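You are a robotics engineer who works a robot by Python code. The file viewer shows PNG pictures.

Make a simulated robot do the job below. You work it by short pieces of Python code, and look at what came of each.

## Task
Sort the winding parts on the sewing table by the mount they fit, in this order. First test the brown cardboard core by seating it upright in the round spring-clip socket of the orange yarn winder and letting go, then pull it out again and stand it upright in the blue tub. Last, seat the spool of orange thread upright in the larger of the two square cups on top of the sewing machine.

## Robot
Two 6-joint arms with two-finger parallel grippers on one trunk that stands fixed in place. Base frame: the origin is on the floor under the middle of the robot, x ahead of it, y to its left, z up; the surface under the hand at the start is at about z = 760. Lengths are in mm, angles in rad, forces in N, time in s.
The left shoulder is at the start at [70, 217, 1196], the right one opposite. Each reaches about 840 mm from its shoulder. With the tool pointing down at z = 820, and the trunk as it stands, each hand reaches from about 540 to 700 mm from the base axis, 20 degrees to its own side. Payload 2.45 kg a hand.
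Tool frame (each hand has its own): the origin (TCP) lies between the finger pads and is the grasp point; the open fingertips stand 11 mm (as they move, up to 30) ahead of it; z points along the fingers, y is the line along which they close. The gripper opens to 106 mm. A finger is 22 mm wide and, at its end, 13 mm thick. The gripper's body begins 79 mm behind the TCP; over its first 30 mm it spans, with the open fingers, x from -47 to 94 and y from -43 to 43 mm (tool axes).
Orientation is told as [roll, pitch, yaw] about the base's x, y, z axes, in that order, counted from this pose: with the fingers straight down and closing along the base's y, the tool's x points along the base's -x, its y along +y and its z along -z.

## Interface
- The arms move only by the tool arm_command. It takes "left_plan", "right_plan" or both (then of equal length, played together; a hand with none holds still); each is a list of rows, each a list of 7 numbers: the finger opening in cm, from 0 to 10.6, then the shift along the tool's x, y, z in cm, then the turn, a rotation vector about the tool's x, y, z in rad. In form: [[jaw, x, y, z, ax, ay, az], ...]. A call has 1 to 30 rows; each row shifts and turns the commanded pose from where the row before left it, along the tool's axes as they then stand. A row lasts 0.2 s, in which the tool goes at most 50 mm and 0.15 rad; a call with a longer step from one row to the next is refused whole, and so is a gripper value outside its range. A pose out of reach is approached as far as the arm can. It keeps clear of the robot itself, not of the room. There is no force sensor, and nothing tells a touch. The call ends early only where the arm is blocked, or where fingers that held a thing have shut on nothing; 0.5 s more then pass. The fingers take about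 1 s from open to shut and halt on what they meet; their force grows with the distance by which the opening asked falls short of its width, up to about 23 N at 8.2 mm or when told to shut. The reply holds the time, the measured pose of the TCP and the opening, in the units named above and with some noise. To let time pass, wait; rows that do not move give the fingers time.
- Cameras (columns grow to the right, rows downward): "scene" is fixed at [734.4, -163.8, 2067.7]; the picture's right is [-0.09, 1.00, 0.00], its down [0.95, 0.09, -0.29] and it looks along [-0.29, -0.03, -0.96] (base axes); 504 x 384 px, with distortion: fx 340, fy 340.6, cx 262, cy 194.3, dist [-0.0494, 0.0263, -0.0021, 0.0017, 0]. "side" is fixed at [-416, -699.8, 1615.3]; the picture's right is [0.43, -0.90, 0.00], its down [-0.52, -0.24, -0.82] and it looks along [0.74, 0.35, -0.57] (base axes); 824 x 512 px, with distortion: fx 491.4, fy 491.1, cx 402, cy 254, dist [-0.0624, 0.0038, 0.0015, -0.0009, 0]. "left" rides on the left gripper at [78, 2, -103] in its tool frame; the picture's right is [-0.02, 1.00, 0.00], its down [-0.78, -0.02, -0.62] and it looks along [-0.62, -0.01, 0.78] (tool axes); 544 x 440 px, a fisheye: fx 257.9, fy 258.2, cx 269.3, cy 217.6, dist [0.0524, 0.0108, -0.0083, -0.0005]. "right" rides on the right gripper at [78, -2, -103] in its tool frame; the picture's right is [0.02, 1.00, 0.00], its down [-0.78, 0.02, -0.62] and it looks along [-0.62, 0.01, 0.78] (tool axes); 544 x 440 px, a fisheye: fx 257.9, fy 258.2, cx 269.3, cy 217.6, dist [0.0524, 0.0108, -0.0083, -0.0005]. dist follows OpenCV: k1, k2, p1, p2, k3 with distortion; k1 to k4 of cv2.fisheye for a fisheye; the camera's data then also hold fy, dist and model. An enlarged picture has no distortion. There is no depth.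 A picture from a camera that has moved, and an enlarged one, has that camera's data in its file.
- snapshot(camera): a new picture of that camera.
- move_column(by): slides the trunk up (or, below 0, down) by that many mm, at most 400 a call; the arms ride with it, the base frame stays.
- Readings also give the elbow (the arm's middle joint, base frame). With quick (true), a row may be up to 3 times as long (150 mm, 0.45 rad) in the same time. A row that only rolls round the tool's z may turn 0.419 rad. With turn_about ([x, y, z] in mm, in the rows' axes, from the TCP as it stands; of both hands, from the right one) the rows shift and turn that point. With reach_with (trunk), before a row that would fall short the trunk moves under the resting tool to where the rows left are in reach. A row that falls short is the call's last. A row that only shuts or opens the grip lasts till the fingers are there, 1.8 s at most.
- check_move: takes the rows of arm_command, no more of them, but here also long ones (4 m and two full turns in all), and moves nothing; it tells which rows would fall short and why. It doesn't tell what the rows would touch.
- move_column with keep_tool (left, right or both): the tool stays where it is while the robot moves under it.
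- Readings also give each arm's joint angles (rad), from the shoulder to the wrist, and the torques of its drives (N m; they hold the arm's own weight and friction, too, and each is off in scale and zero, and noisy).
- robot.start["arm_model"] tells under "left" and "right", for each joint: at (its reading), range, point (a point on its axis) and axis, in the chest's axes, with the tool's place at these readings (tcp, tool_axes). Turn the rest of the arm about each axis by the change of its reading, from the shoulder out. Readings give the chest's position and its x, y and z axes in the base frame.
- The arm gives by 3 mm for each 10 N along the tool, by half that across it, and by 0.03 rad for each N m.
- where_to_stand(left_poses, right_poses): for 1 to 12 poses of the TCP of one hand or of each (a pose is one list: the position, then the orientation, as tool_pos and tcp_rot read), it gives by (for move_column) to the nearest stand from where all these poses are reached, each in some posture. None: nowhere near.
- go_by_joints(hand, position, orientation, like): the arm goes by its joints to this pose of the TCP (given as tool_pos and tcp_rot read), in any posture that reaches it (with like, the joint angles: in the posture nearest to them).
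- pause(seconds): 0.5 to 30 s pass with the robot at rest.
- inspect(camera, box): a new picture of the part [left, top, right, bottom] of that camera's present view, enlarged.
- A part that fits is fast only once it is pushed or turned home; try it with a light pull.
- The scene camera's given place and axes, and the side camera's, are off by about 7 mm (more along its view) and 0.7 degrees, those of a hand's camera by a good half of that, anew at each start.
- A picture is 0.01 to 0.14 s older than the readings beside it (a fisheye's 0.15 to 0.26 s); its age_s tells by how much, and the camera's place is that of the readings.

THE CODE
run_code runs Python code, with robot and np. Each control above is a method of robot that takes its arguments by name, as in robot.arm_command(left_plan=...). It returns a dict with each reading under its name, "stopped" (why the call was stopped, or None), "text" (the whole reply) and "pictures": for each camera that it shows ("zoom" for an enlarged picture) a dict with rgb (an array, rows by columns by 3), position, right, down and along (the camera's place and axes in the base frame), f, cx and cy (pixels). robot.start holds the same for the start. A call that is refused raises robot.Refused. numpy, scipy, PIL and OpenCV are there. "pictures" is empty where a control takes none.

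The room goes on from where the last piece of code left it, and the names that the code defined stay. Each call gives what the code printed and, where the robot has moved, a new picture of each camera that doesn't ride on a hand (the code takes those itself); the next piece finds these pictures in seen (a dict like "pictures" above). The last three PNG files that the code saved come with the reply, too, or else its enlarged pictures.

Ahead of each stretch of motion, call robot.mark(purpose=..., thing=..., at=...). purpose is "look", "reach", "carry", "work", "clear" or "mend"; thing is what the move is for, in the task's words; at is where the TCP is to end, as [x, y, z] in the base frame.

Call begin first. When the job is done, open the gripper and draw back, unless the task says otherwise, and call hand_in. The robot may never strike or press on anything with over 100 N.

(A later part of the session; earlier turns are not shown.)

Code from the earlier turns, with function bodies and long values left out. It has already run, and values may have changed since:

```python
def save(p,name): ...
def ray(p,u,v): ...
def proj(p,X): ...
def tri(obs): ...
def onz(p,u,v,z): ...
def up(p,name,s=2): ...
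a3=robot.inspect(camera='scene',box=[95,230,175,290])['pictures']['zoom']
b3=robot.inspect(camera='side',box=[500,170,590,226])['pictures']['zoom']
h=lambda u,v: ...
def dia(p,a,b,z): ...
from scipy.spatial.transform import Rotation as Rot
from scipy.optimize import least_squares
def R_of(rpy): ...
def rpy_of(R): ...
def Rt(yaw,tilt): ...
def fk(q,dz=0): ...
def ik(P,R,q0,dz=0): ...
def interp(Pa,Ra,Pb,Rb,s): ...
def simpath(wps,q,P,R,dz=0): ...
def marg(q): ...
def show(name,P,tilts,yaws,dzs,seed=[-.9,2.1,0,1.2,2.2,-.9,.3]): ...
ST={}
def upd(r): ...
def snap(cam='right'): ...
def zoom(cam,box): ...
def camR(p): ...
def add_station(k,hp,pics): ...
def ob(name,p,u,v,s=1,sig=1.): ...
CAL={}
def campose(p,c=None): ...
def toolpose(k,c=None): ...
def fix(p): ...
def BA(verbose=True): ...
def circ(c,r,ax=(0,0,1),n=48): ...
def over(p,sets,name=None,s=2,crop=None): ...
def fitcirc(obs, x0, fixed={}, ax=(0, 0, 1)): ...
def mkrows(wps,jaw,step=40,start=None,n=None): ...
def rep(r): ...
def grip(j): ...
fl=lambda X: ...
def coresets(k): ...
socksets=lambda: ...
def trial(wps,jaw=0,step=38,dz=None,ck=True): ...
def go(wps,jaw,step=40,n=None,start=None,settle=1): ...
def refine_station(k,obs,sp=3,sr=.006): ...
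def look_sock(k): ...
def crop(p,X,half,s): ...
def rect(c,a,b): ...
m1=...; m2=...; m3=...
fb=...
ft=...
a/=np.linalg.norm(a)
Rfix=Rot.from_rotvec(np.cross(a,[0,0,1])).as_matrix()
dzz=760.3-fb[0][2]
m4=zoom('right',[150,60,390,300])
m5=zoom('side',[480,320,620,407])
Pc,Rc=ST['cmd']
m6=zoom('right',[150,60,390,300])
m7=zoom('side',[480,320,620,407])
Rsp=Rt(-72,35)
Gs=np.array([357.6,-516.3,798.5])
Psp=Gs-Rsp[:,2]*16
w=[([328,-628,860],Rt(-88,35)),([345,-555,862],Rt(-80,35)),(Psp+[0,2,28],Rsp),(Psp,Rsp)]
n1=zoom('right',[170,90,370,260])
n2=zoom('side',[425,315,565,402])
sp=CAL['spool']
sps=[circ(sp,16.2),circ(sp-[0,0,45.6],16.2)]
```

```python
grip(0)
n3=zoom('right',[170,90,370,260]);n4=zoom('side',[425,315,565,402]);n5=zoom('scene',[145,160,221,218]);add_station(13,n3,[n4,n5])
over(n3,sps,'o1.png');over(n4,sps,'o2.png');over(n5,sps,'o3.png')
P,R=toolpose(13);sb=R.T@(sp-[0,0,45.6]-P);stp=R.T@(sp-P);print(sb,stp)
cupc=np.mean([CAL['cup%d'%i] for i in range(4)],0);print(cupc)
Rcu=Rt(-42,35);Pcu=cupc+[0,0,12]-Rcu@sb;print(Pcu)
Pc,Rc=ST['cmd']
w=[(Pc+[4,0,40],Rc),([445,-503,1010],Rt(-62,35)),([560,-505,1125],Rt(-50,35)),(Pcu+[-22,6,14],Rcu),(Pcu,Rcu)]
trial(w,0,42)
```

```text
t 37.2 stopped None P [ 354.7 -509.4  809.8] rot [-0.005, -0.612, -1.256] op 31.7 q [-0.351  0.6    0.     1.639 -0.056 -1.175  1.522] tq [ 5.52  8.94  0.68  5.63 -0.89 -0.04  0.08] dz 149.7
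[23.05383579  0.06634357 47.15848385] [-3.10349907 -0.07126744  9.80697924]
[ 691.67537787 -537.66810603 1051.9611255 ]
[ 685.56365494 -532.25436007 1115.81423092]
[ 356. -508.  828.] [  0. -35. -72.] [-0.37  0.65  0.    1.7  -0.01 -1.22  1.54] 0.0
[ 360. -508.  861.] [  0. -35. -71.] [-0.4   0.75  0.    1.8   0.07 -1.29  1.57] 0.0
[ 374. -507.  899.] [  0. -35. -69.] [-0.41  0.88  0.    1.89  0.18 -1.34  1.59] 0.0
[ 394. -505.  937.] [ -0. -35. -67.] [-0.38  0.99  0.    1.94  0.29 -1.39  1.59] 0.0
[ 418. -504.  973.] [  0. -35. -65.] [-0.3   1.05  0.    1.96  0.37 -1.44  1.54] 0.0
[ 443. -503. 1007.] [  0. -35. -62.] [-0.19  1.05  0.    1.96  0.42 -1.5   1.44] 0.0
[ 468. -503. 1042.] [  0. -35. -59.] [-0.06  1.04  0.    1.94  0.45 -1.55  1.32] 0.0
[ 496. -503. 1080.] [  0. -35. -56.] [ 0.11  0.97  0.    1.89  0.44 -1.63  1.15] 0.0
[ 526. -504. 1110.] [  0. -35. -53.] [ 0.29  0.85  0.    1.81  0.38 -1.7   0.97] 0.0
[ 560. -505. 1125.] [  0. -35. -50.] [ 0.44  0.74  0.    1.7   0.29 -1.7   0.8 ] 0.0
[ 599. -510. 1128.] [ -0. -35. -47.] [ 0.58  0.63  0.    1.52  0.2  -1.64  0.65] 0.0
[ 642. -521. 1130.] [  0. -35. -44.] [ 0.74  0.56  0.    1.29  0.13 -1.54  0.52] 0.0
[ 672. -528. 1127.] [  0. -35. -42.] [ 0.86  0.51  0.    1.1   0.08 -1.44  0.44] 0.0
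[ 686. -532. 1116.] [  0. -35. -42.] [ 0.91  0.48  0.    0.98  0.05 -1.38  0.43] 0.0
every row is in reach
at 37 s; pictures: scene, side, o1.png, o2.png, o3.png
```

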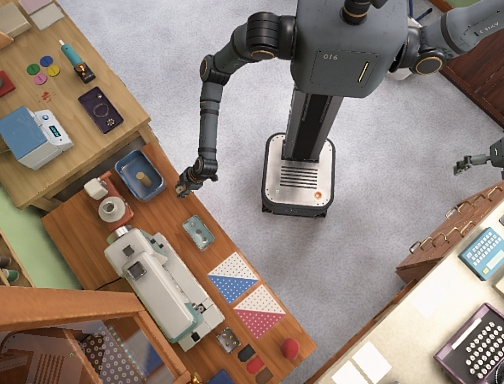

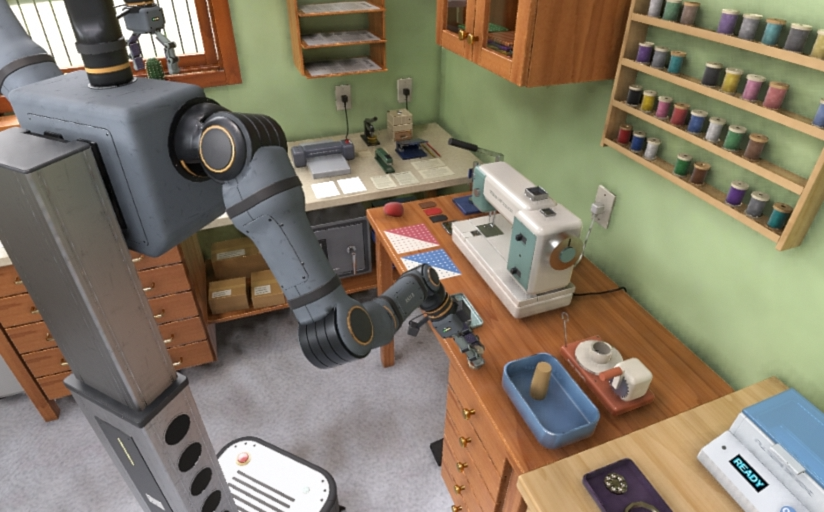

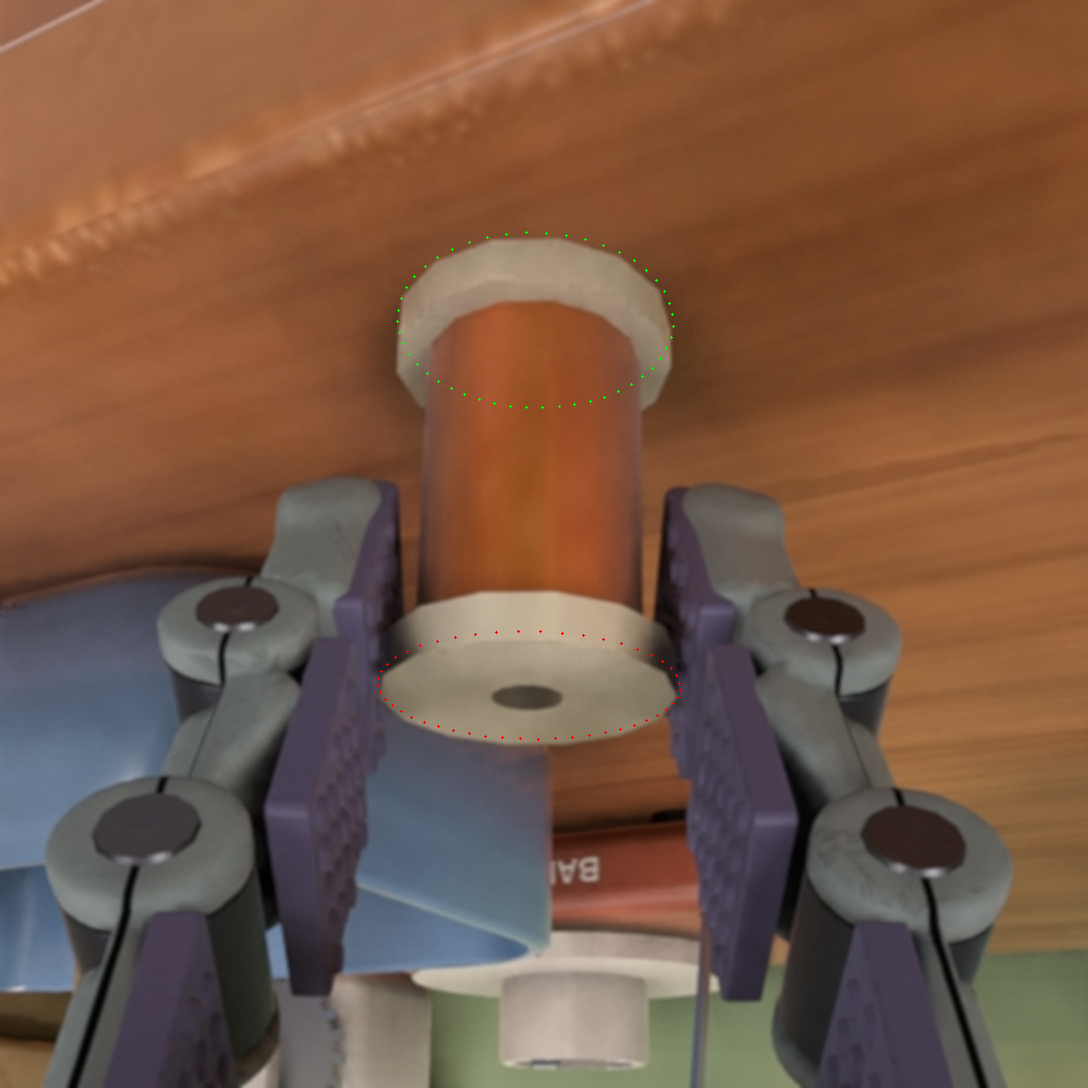

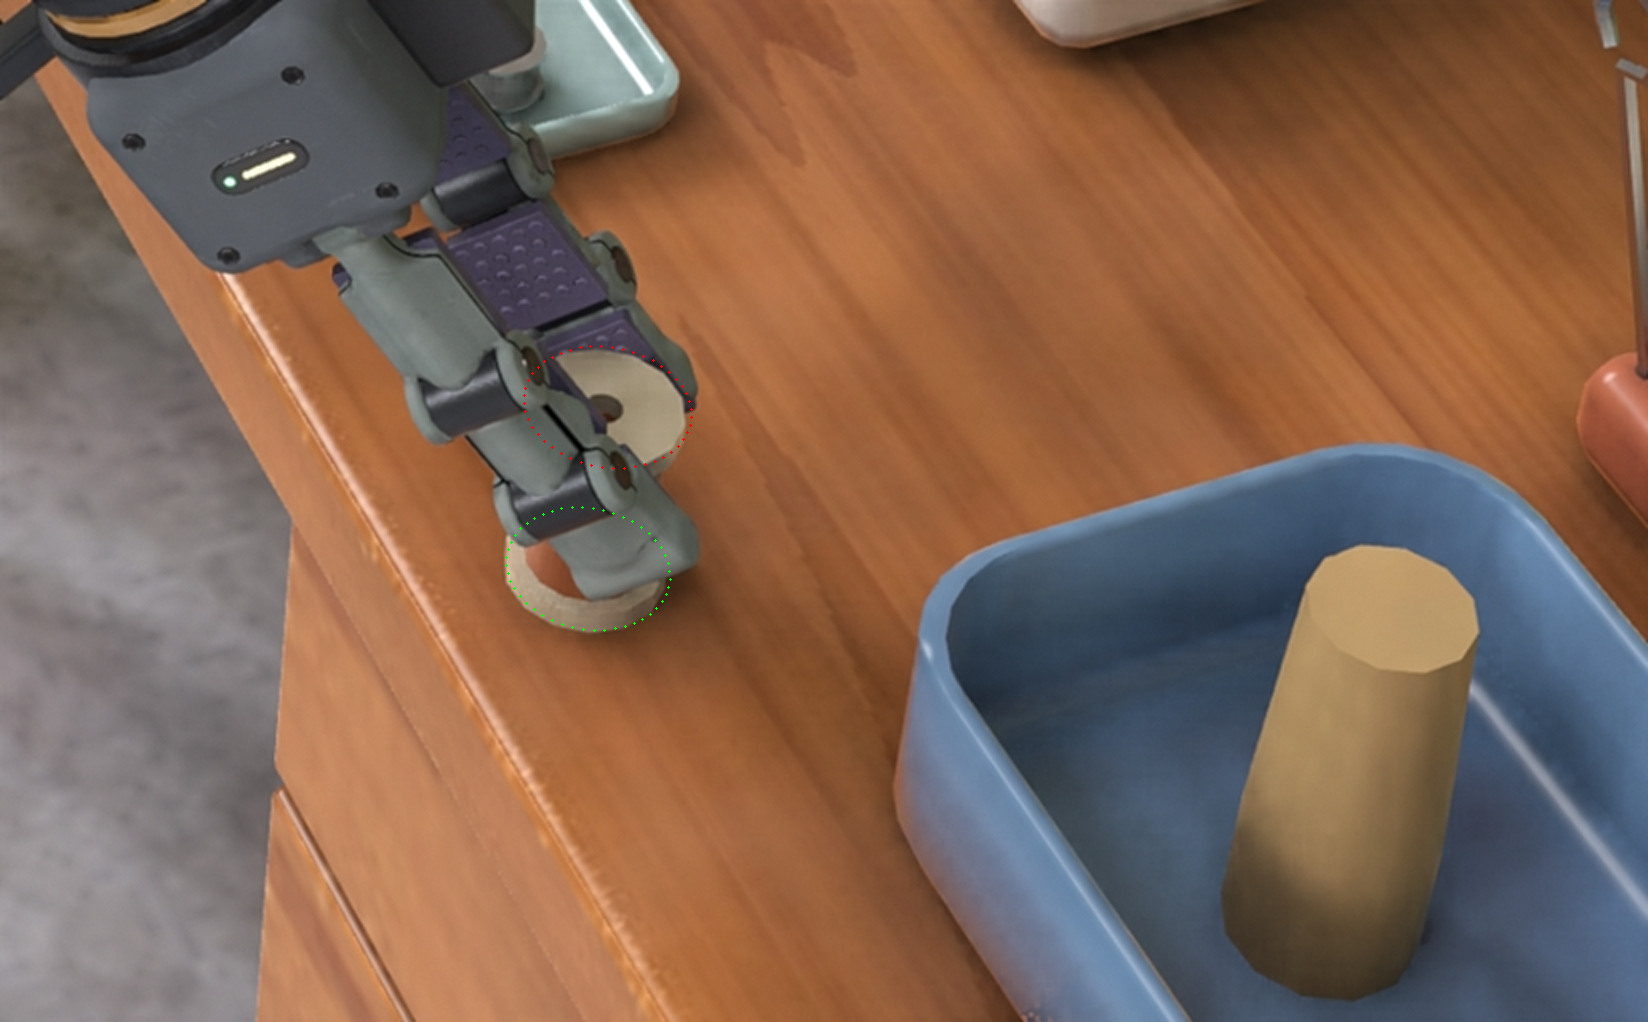

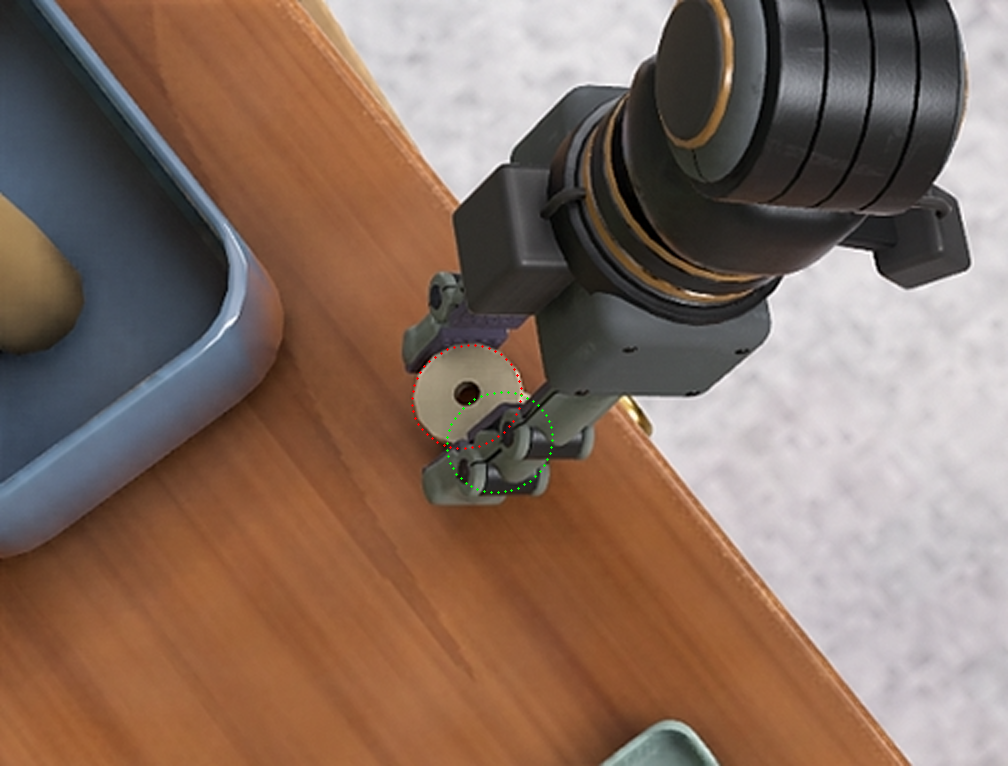

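```python
robot.mark(purpose='carry',thing='spool of orange thread to the larger square cup',at=fl(Pcu))
r=go(w,0,40,settle=2)
def spoolsets(k):
    P,R=toolpose(k);b=P+R@sb;t=P+R@stp;return [circ(t,16.2,t-b),circ(b,16.2,t-b)]
CC=np.array([CAL['cup%d'%i] for i in range(4)])
cupline=np.vstack([CC[i]+(CC[(i+1)%4]-CC[i])*np.linspace(0,1,20)[:,None] for i in range(4)])
def look_cup(k):
    a=zoom('right',[185,65,355,205]);b=zoom('side',[470,140,610,227]);c=zoom('scene',[95,240,171,298]);add_station(k,a,[b,c])
    if k>14: CAL[('st',k)]=CAL[('st',14)].copy()
    for p,nm in ((a,'o1.png'),(b,'o2.png'),(c,'o3.png')): over(p,spoolsets(k)+[cupline],nm)
    return a,b,c
p1,p2,p3=look_cup(14)
```

```text
t 41.5 stopped None P [ 685.1 -529.5 1116.7] rot [-0.001, -0.613, -0.73] op 31.7 q [ 0.888  0.489  0.     1.019  0.061 -1.393  0.435] tq [23.24  6.98  0.52  7.33 -0.35  0.49  0.04] dz 149.9
  err [-0.5  2.8  0.9] [-0.002 -0.001  0.002]
at 42 s; pictures: scene, side, o1.png, o2.png, o3.png
```

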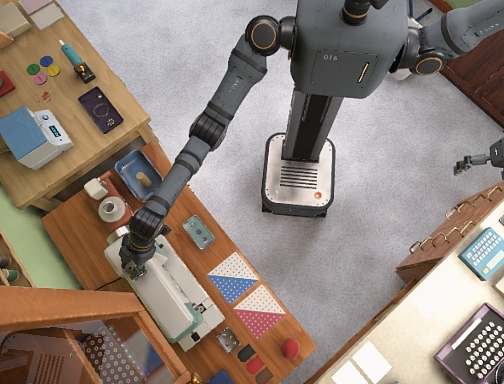

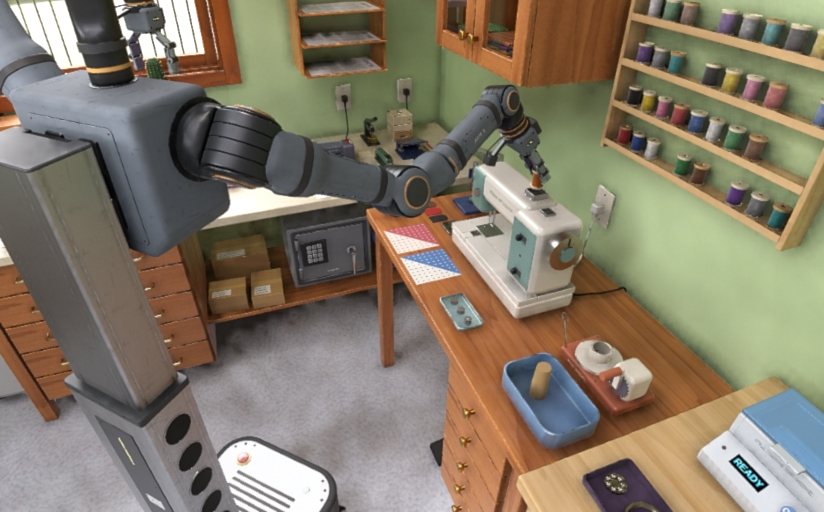

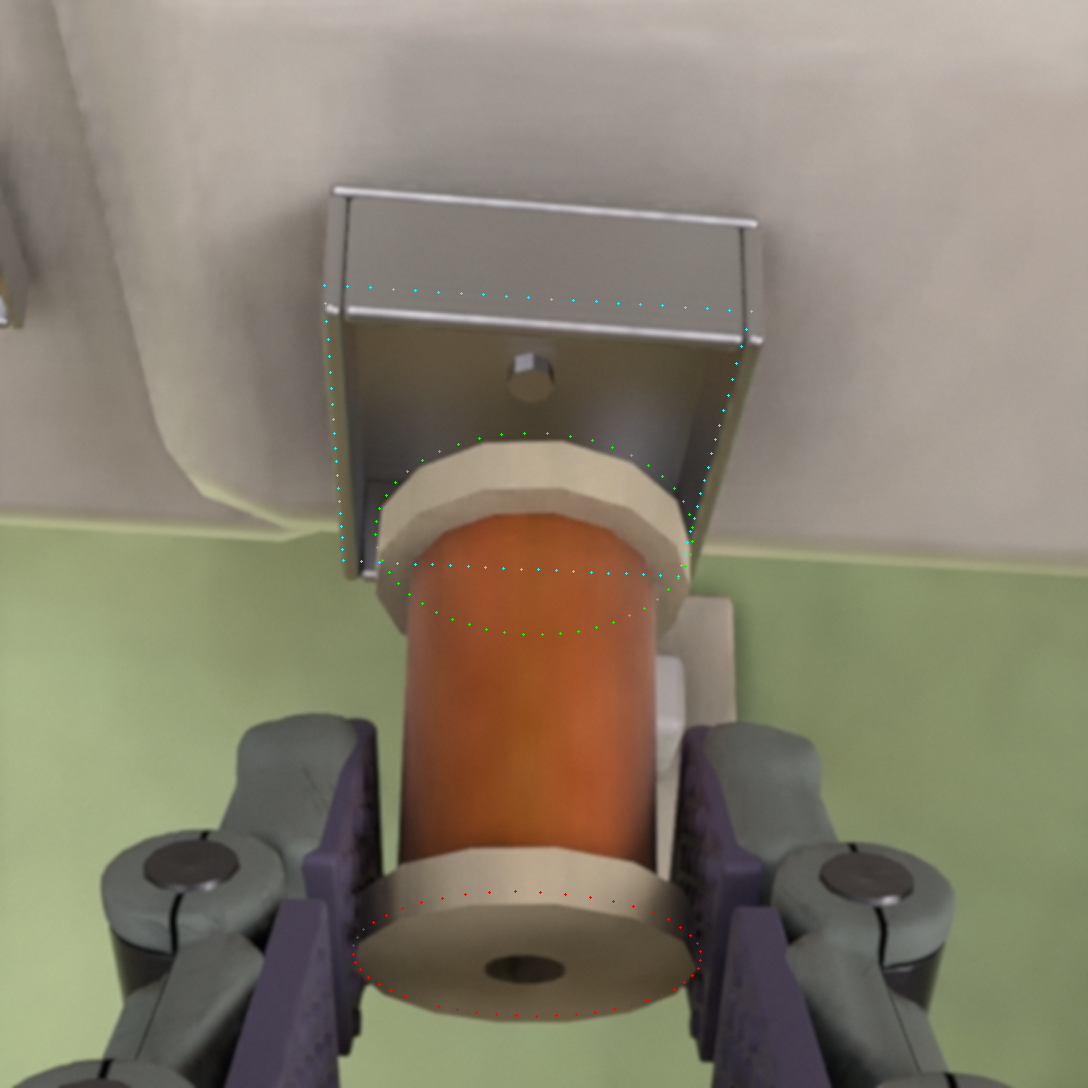

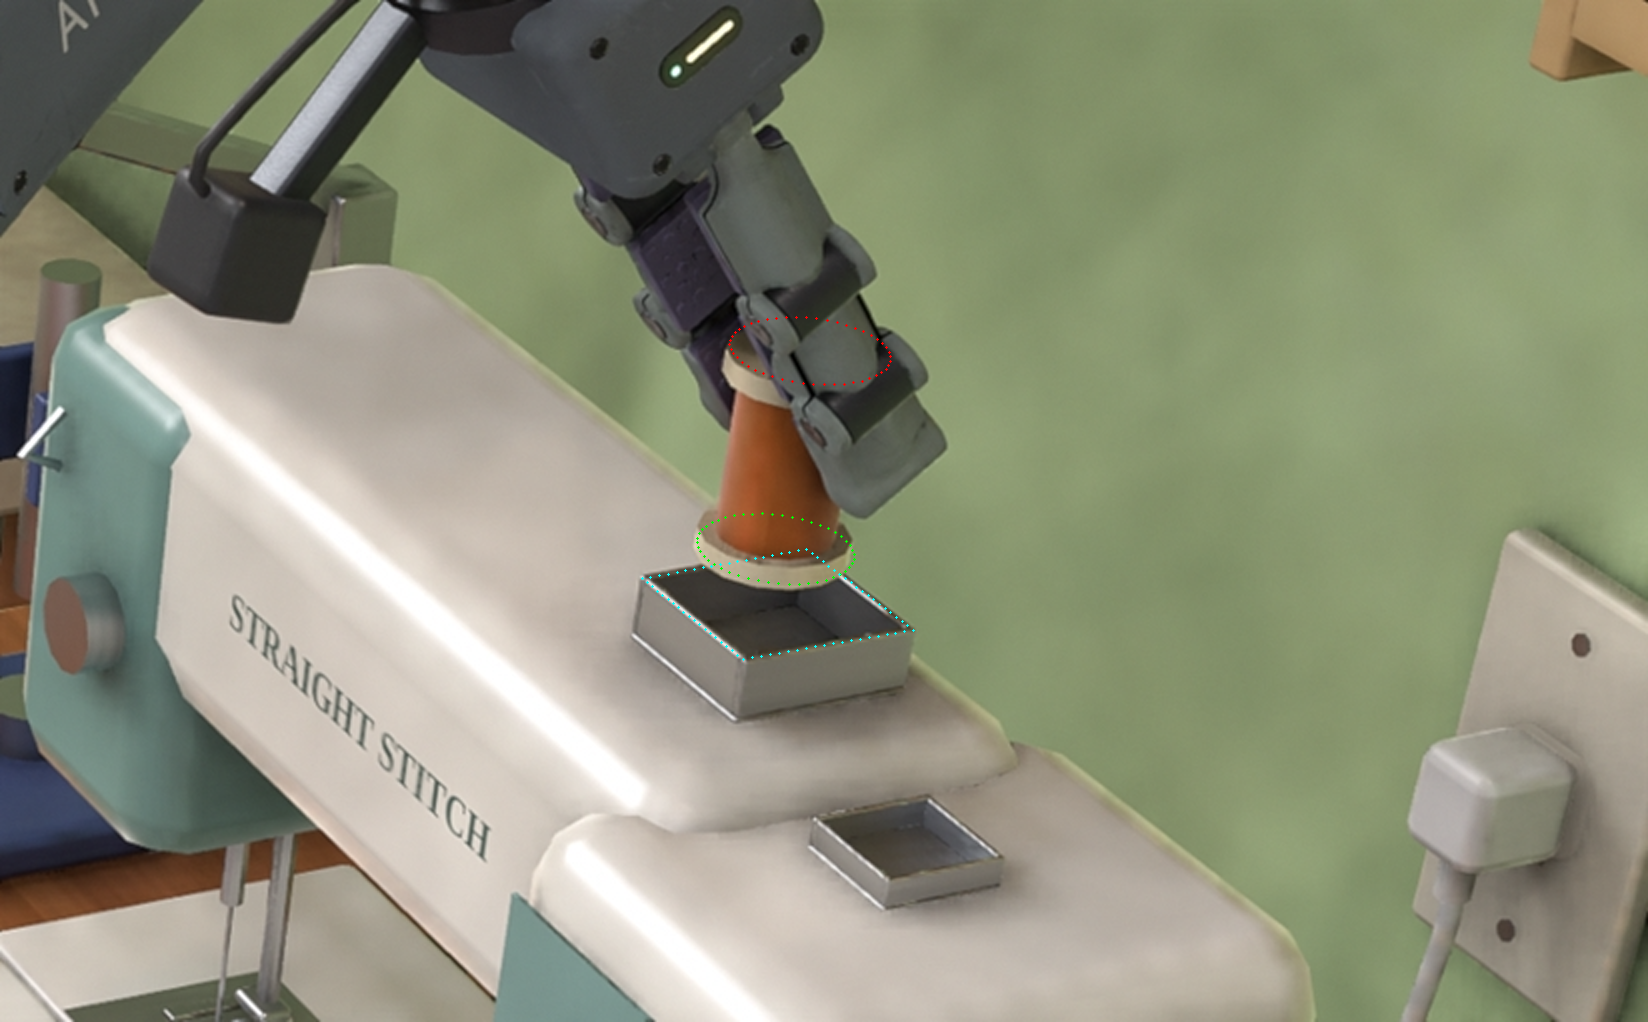

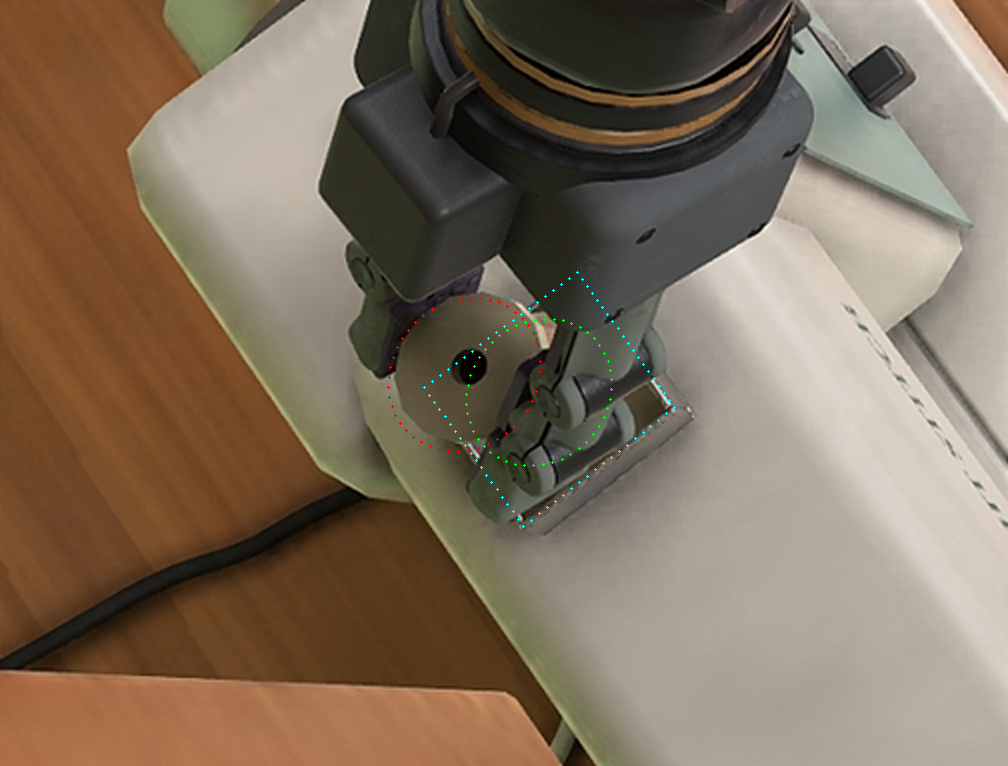

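```python
# cup corner ids: (su,sv,top)
cobs=[(b3,(228,174),(1,-1,1)),(b3,(307,237),(-1,-1,1)),(b3,(442,214),(-1,1,1)),(b3,(358,150),(1,1,1)),(b3,(222,219),(1,-1,0)),(b3,(303,286),(-1,-1,0)),(b3,(436,260),(-1,1,0)),
(p2,h(640,577),(1,-1,1)),(p2,h(745,658),(-1,-1,1)),(p2,h(914,629),(-1,1,1)),(p2,h(632,637),(1,-1,0)),(p2,h(735,720),(-1,-1,0)),(p2,h(904,686),(-1,1,0)),
(a3,h(546,388),(-1,-1,1)),(a3,h(641,518),(1,-1,1)),(a3,h(497,632),(1,1,1)),(a3,h(401,499),(-1,1,1)),(a3,h(566,396),(-1,-1,0)),(a3,h(658,524),(1,-1,0)),(a3,h(518,638),(1,1,0)),(a3,h(539,515),'pin'),
(p1,h(324,309),(-1,-1,1)),(p1,h(764,342),(1,-1,1)),(p1,h(343,579),(-1,1,1)),(p1,h(332,186),(-1,-1,0)),(p1,h(758,220),(1,-1,0)),(p1,h(531,384),'pin')]
pobs=[(p1,h(191,863),('B31',1,-1)),(p1,h(866,876),('B31',1,1)),(p3,h(550,403),('A31',-1,1)),(p3,h(521,470),('B31',-1,1)),(p3,h(362,273),('B31',-1,-1)),(p2,h(760,331),('A31',1,-1)),(p2,h(812,430),('B31',1,-1)),(p2,h(594,222),('A31',1,1)),(p2,h(654,320),('B31',1,1))]
def cupX(x,i):
    if i=='pin': return np.array([x[0],x[1],x[6]])
    u=np.array([np.cos(x[5]),np.sin(x[5]),0]);v=np.array([np.sin(x[5]),-np.cos(x[5]),0])
    return x[:3]+x[3]*(i[0]*u+i[1]*v)-[0,0,x[4]*(1-i[2])]
def f(x):
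    c=dict(CAL);c[('st',14)]=x[7:];res=[];P,R=toolpose(14,c)
    for p,uv,X in [(p,uv,cupX(x,i)) for p,uv,i in cobs]+[(p,uv,P+R@(c[n[0]]*[n[1],n[2],1])) for p,uv,n in pobs]:
        o,Rc_=campose(p,c);e=Rc_.T@(X-o);res+=[e[0]/e[2]*p['f']+p['cx']-uv[0],e[1]/e[2]*p['f']+p['cy']-uv[1]]
    return np.r_[res,x[7:10]/3,x[10:]/.006]
s=least_squares(f,np.r_[cupc,20,14.5,np.pi/4,1042,np.zeros(6)],x_scale='jac');cupfit=s.x[:7];CAL[('st',14)]=s.x[7:]
np.set_printoptions(suppress=True);print(s.x.round(3),s.fun.std(),np.abs(s.fun).max())
stop_=tri([(fix(p1),*h(525,969)),(fix(p3),*h(469,367))]);print('top',stop_)
for fx in ({},{3:16.2}):
    sbot=fitcirc([(p1,[(381,512),(421,467),(484,442),(557,440),(627,459),(675,503)],2),(p2,[(696,552),(712,571),(745,585),(790,590),(828,582),(850,565)],2)],[690,-536,1064,16],fx);print('bottom',sbot)
P,R=toolpose(14);print(P+R@sb,P+R@stp)
print('floor corner',onz(fix(p1),*h(368,481),1037.5),cupX(s.x,(-1,1,0)))
```

```text
[ 691.949 -537.815 1052.134   20.625   14.315    0.785 1040.439   -1.651
    0.968   -0.826    0.002    0.001   -0.001] 1.0760267194510542 3.0058566251713046
top (array([ 689.6, -535.1, 1110.3]), [0.0, 0.0])
bottom (array([ 689.9, -535.4, 1063.8,   16. ]), np.float64(0.15))
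bottom (array([ 689.9, -535.4, 1064. ,   16.2]), np.float64(0.17))
[ 689.39297539 -534.75620007 1063.95285929] [ 689.43711071 -534.77811491 1109.55283266]
floor corner [ 693.9 -566.2 1037.5] [ 691.94659331 -566.9835729  1037.81855812]
at 42 s; pictures: none, as the robot has not moved
```

```python
P,R=toolpose(14);sb=R.T@(sbot[0][:3]-P);stp=R.T@(stop_[0]-P)
Pc,Rc=ST['cmd'];dxy=np.r_[cupfit[:2]-sbot[0][:2],0];print(dxy)
robot.mark(purpose='carry',thing='spool of orange thread into the larger square cup',at=fl(Pc+dxy+[0,0,-26]))
r=go([(Pc+dxy+[0,0,-6],Rc),(Pc+dxy+[0,0,-15],Rc)],0,n=4,settle=2)
q1,q2,q3=look_cup(15)
```

```text
[ 2.04886362 -2.41486919  0.        ]
t 42.8 stopped None P [ 687.6 -534.5 1100.9] rot [-0.001, -0.613, -0.73] op 31.7 q [ 0.883  0.485  0.     0.979  0.059 -1.347  0.436] tq [22.86  6.04  0.5   7.14 -0.43  0.61  0.08] dz 149.9
  err [-0.   0.2  0.1] [-0.002 -0.001  0.002]
at 43 s; pictures: scene, side, o1.png, o2.png, o3.png
```

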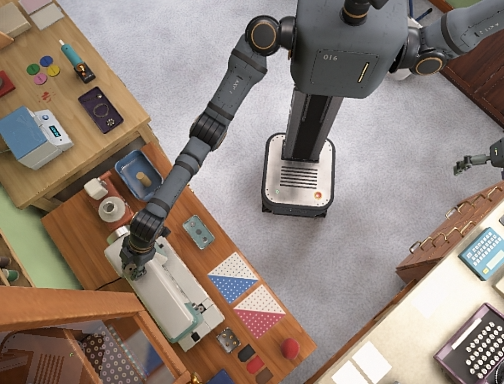

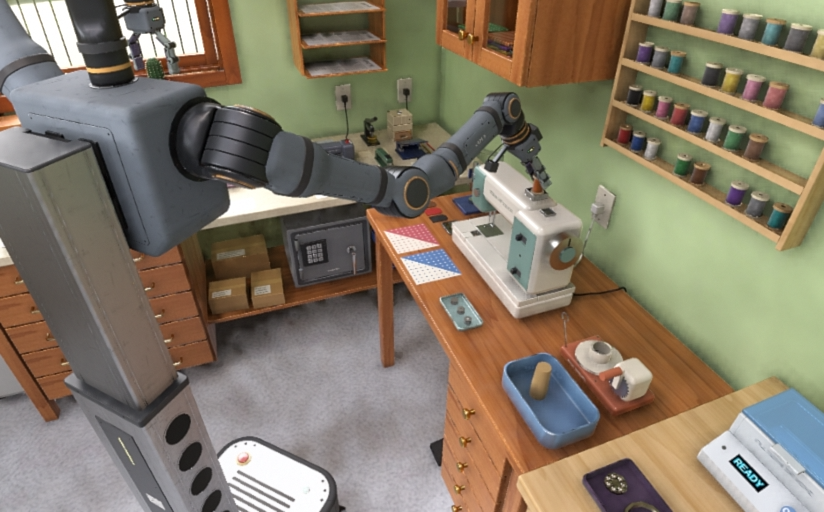

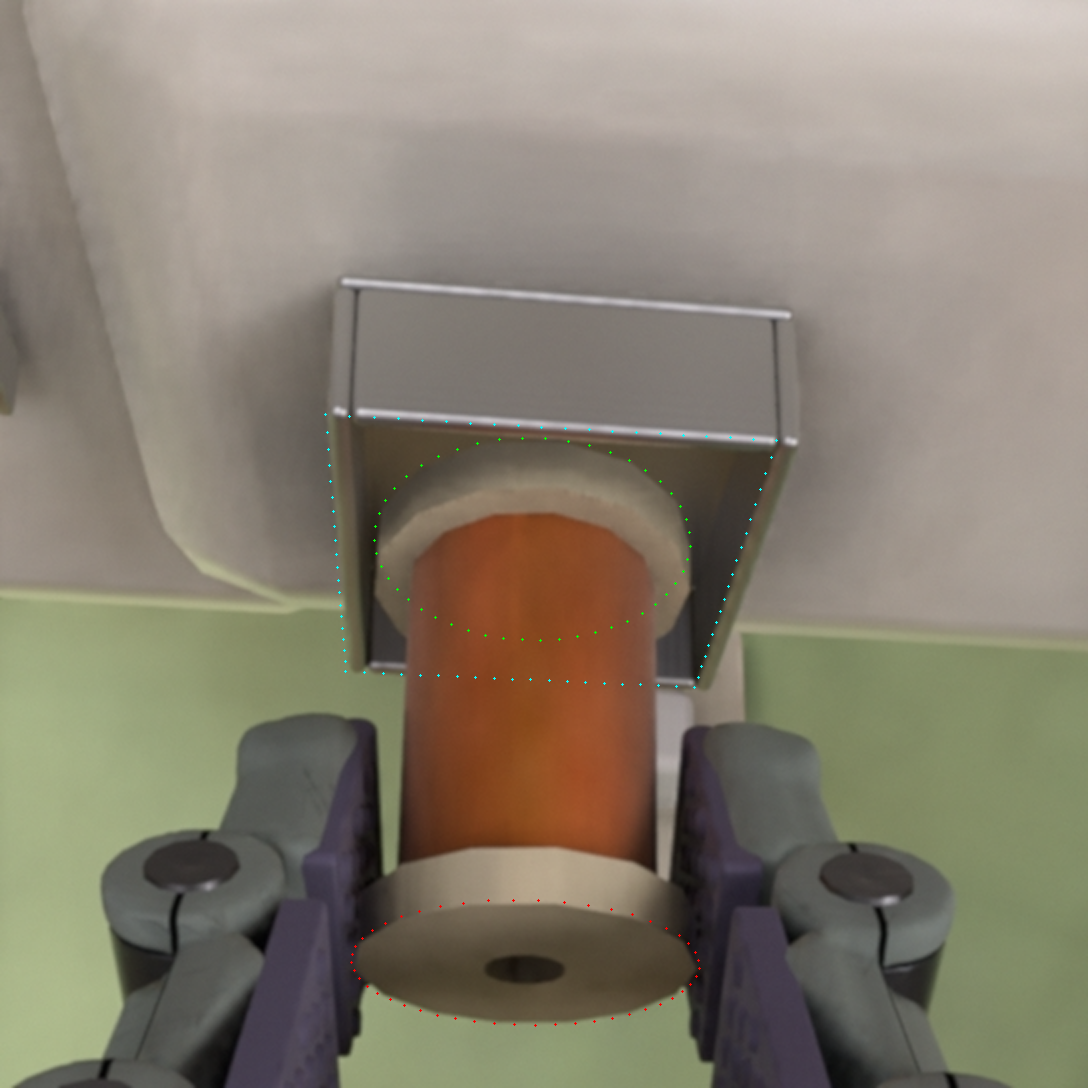

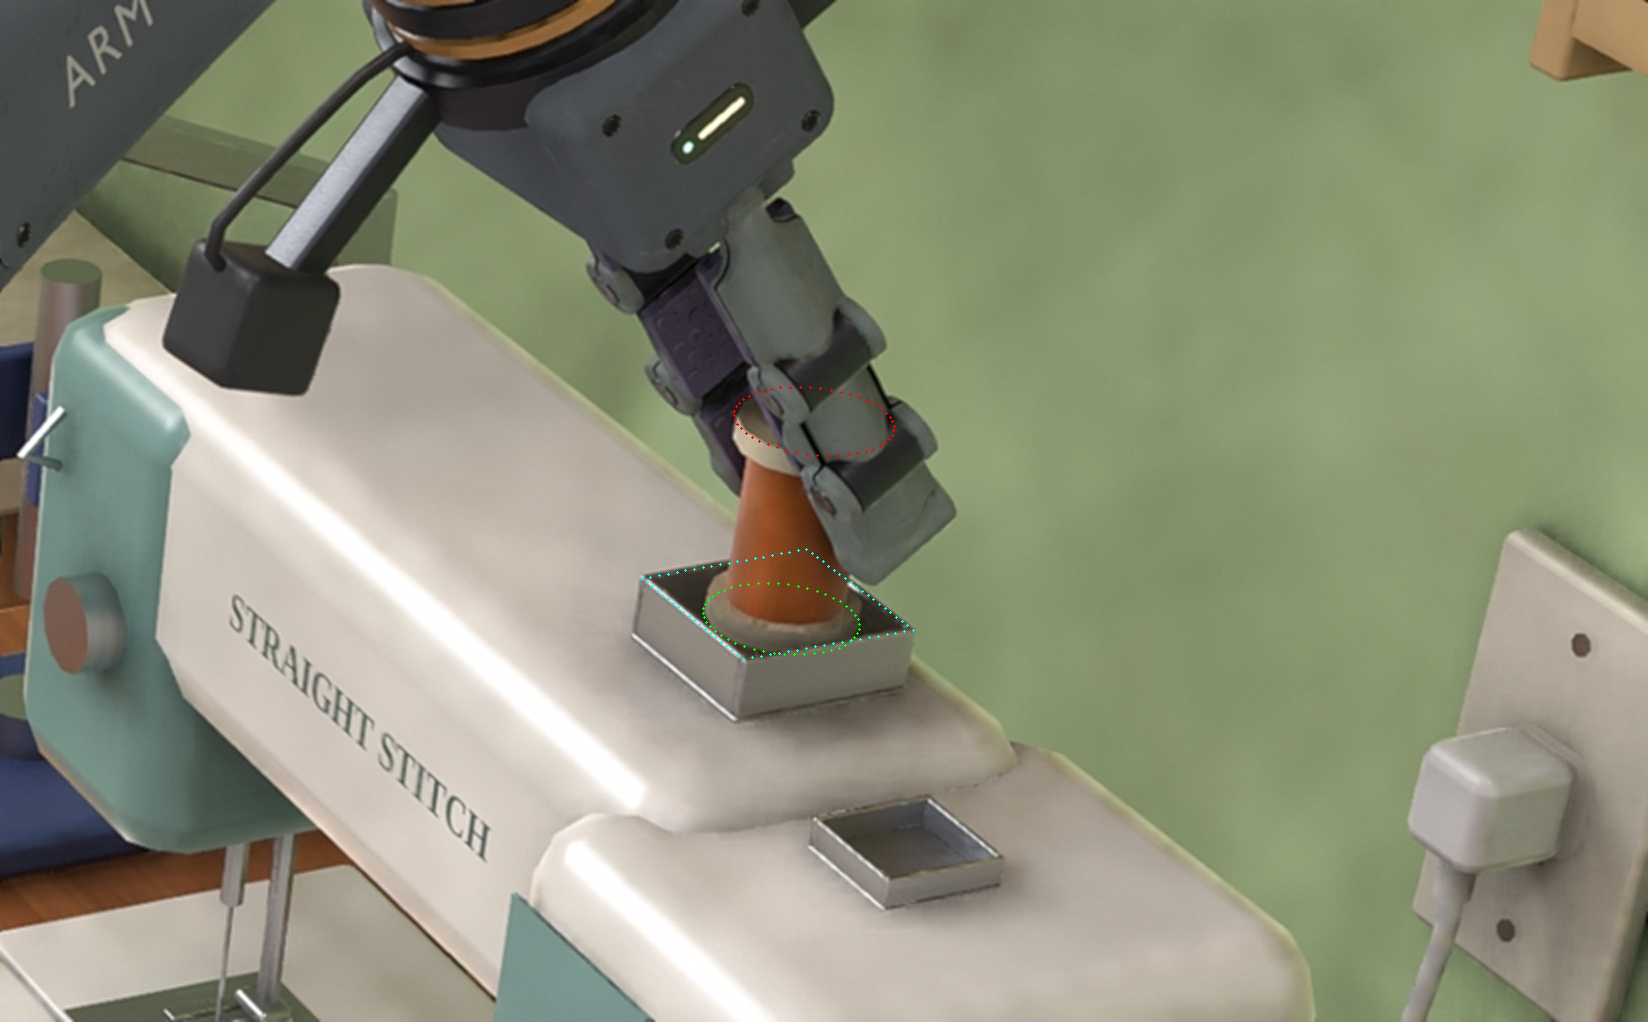

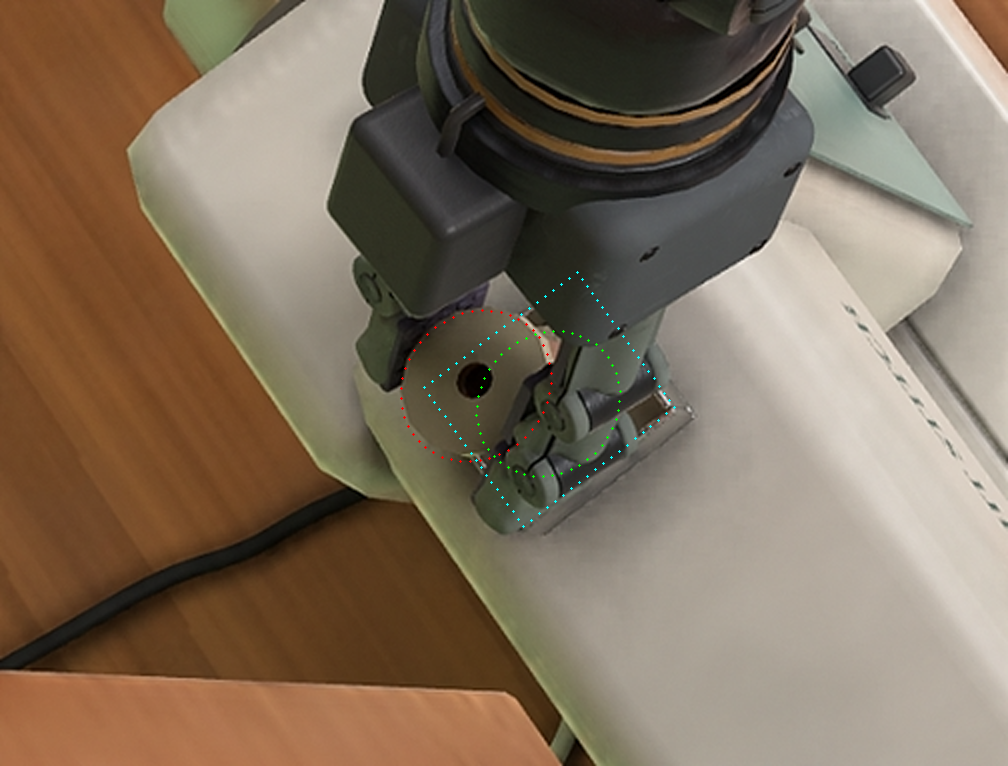

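```python
def cup_station(k,cobs,pobs):
    def f(x):
        c=dict(CAL);c[('st',k)]=x;res=[];P,R=toolpose(k,c)
        for p,uv,X in [(p,uv,cupX(cupfit,i)) for p,uv,i in cobs]+[(p,uv,P+R@(c[n[0]]*[n[1],n[2],1] if isinstance(n,tuple) else n)) for p,uv,n in pobs]:
            o,Rc_=campose(p,c);e=Rc_.T@(X-o);res+=[e[0]/e[2]*p['f']+p['cx']-uv[0],e[1]/e[2]*p['f']+p['cy']-uv[1]]
        return np.r_[res,x[:3]/3,x[3:]/.006]
    s=least_squares(f,np.zeros(6),x_scale='jac');CAL[('st',k)]=s.x;P,R=toolpose(k);print(s.x.round(3),s.fun.std().round(2),'bottom',(P+R@sb).round(1),'top',(P+R@stp).round(1));return P+R@sb
b=cup_station(15,[(q1,h(329,410),(-1,-1,1)),(q1,h(799,443),(1,-1,1)),(q1,h(352,671),(-1,1,1)),(q1,h(708,688),(1,1,1)),(q1,h(339,279),(-1,-1,0)),(q1,h(793,311),(1,-1,0))],[(q3,h(475,380),stp),(q3,h(556,416),('A31',-1,1)),(q3,h(526,483),('B31',-1,1)),(q3,h(370,287),('B31',-1,-1)),(q2,h(770,402),('A31',1,-1)),(q2,h(822,500),('B31',1,-1)),(q2,h(607,291),('A31',1,1)),(q2,h(666,388),('B31',1,1))])
dxy=np.r_[cupfit[:2]-b[:2],0];print(dxy);assert np.linalg.norm(dxy)<3.5
Pc,Rc=ST['cmd'];dzz=1037.8-b[2]-1.0
robot.mark(purpose='work',thing='seat the spool of orange thread in the larger square cup',at=fl(Pc+dxy+[0,0,dzz]))
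r=go([(Pc+dxy+[0,0,-3],Rc),(Pc+dxy+[0,0,dzz],Rc)],0,n=5,settle=2)
q4,q5,q6=look_cup(16)
```

```text
[-2.672  0.485 -0.293  0.005 -0.004  0.   ] 0.83 bottom [ 691.9 -539.8 1048.8] top [ 691.5 -539.3 1095.1]
[0.04019997 2.0330868  0.        ]
t 44.3 stopped None P [ 687.1 -532.5 1092.8] rot [0.0, -0.618, -0.731] op 31.7 q [ 0.862  0.483  0.     0.984  0.058 -1.326  0.447] tq [18.38  5.02  0.62  5.55  0.06 -0.18  0.06] dz 149.5
  err [-0.6  0.1  3.9] [-0.005 -0.005  0.002]
at 44 s; pictures: scene, side, o1.png, o2.png, o3.png
```

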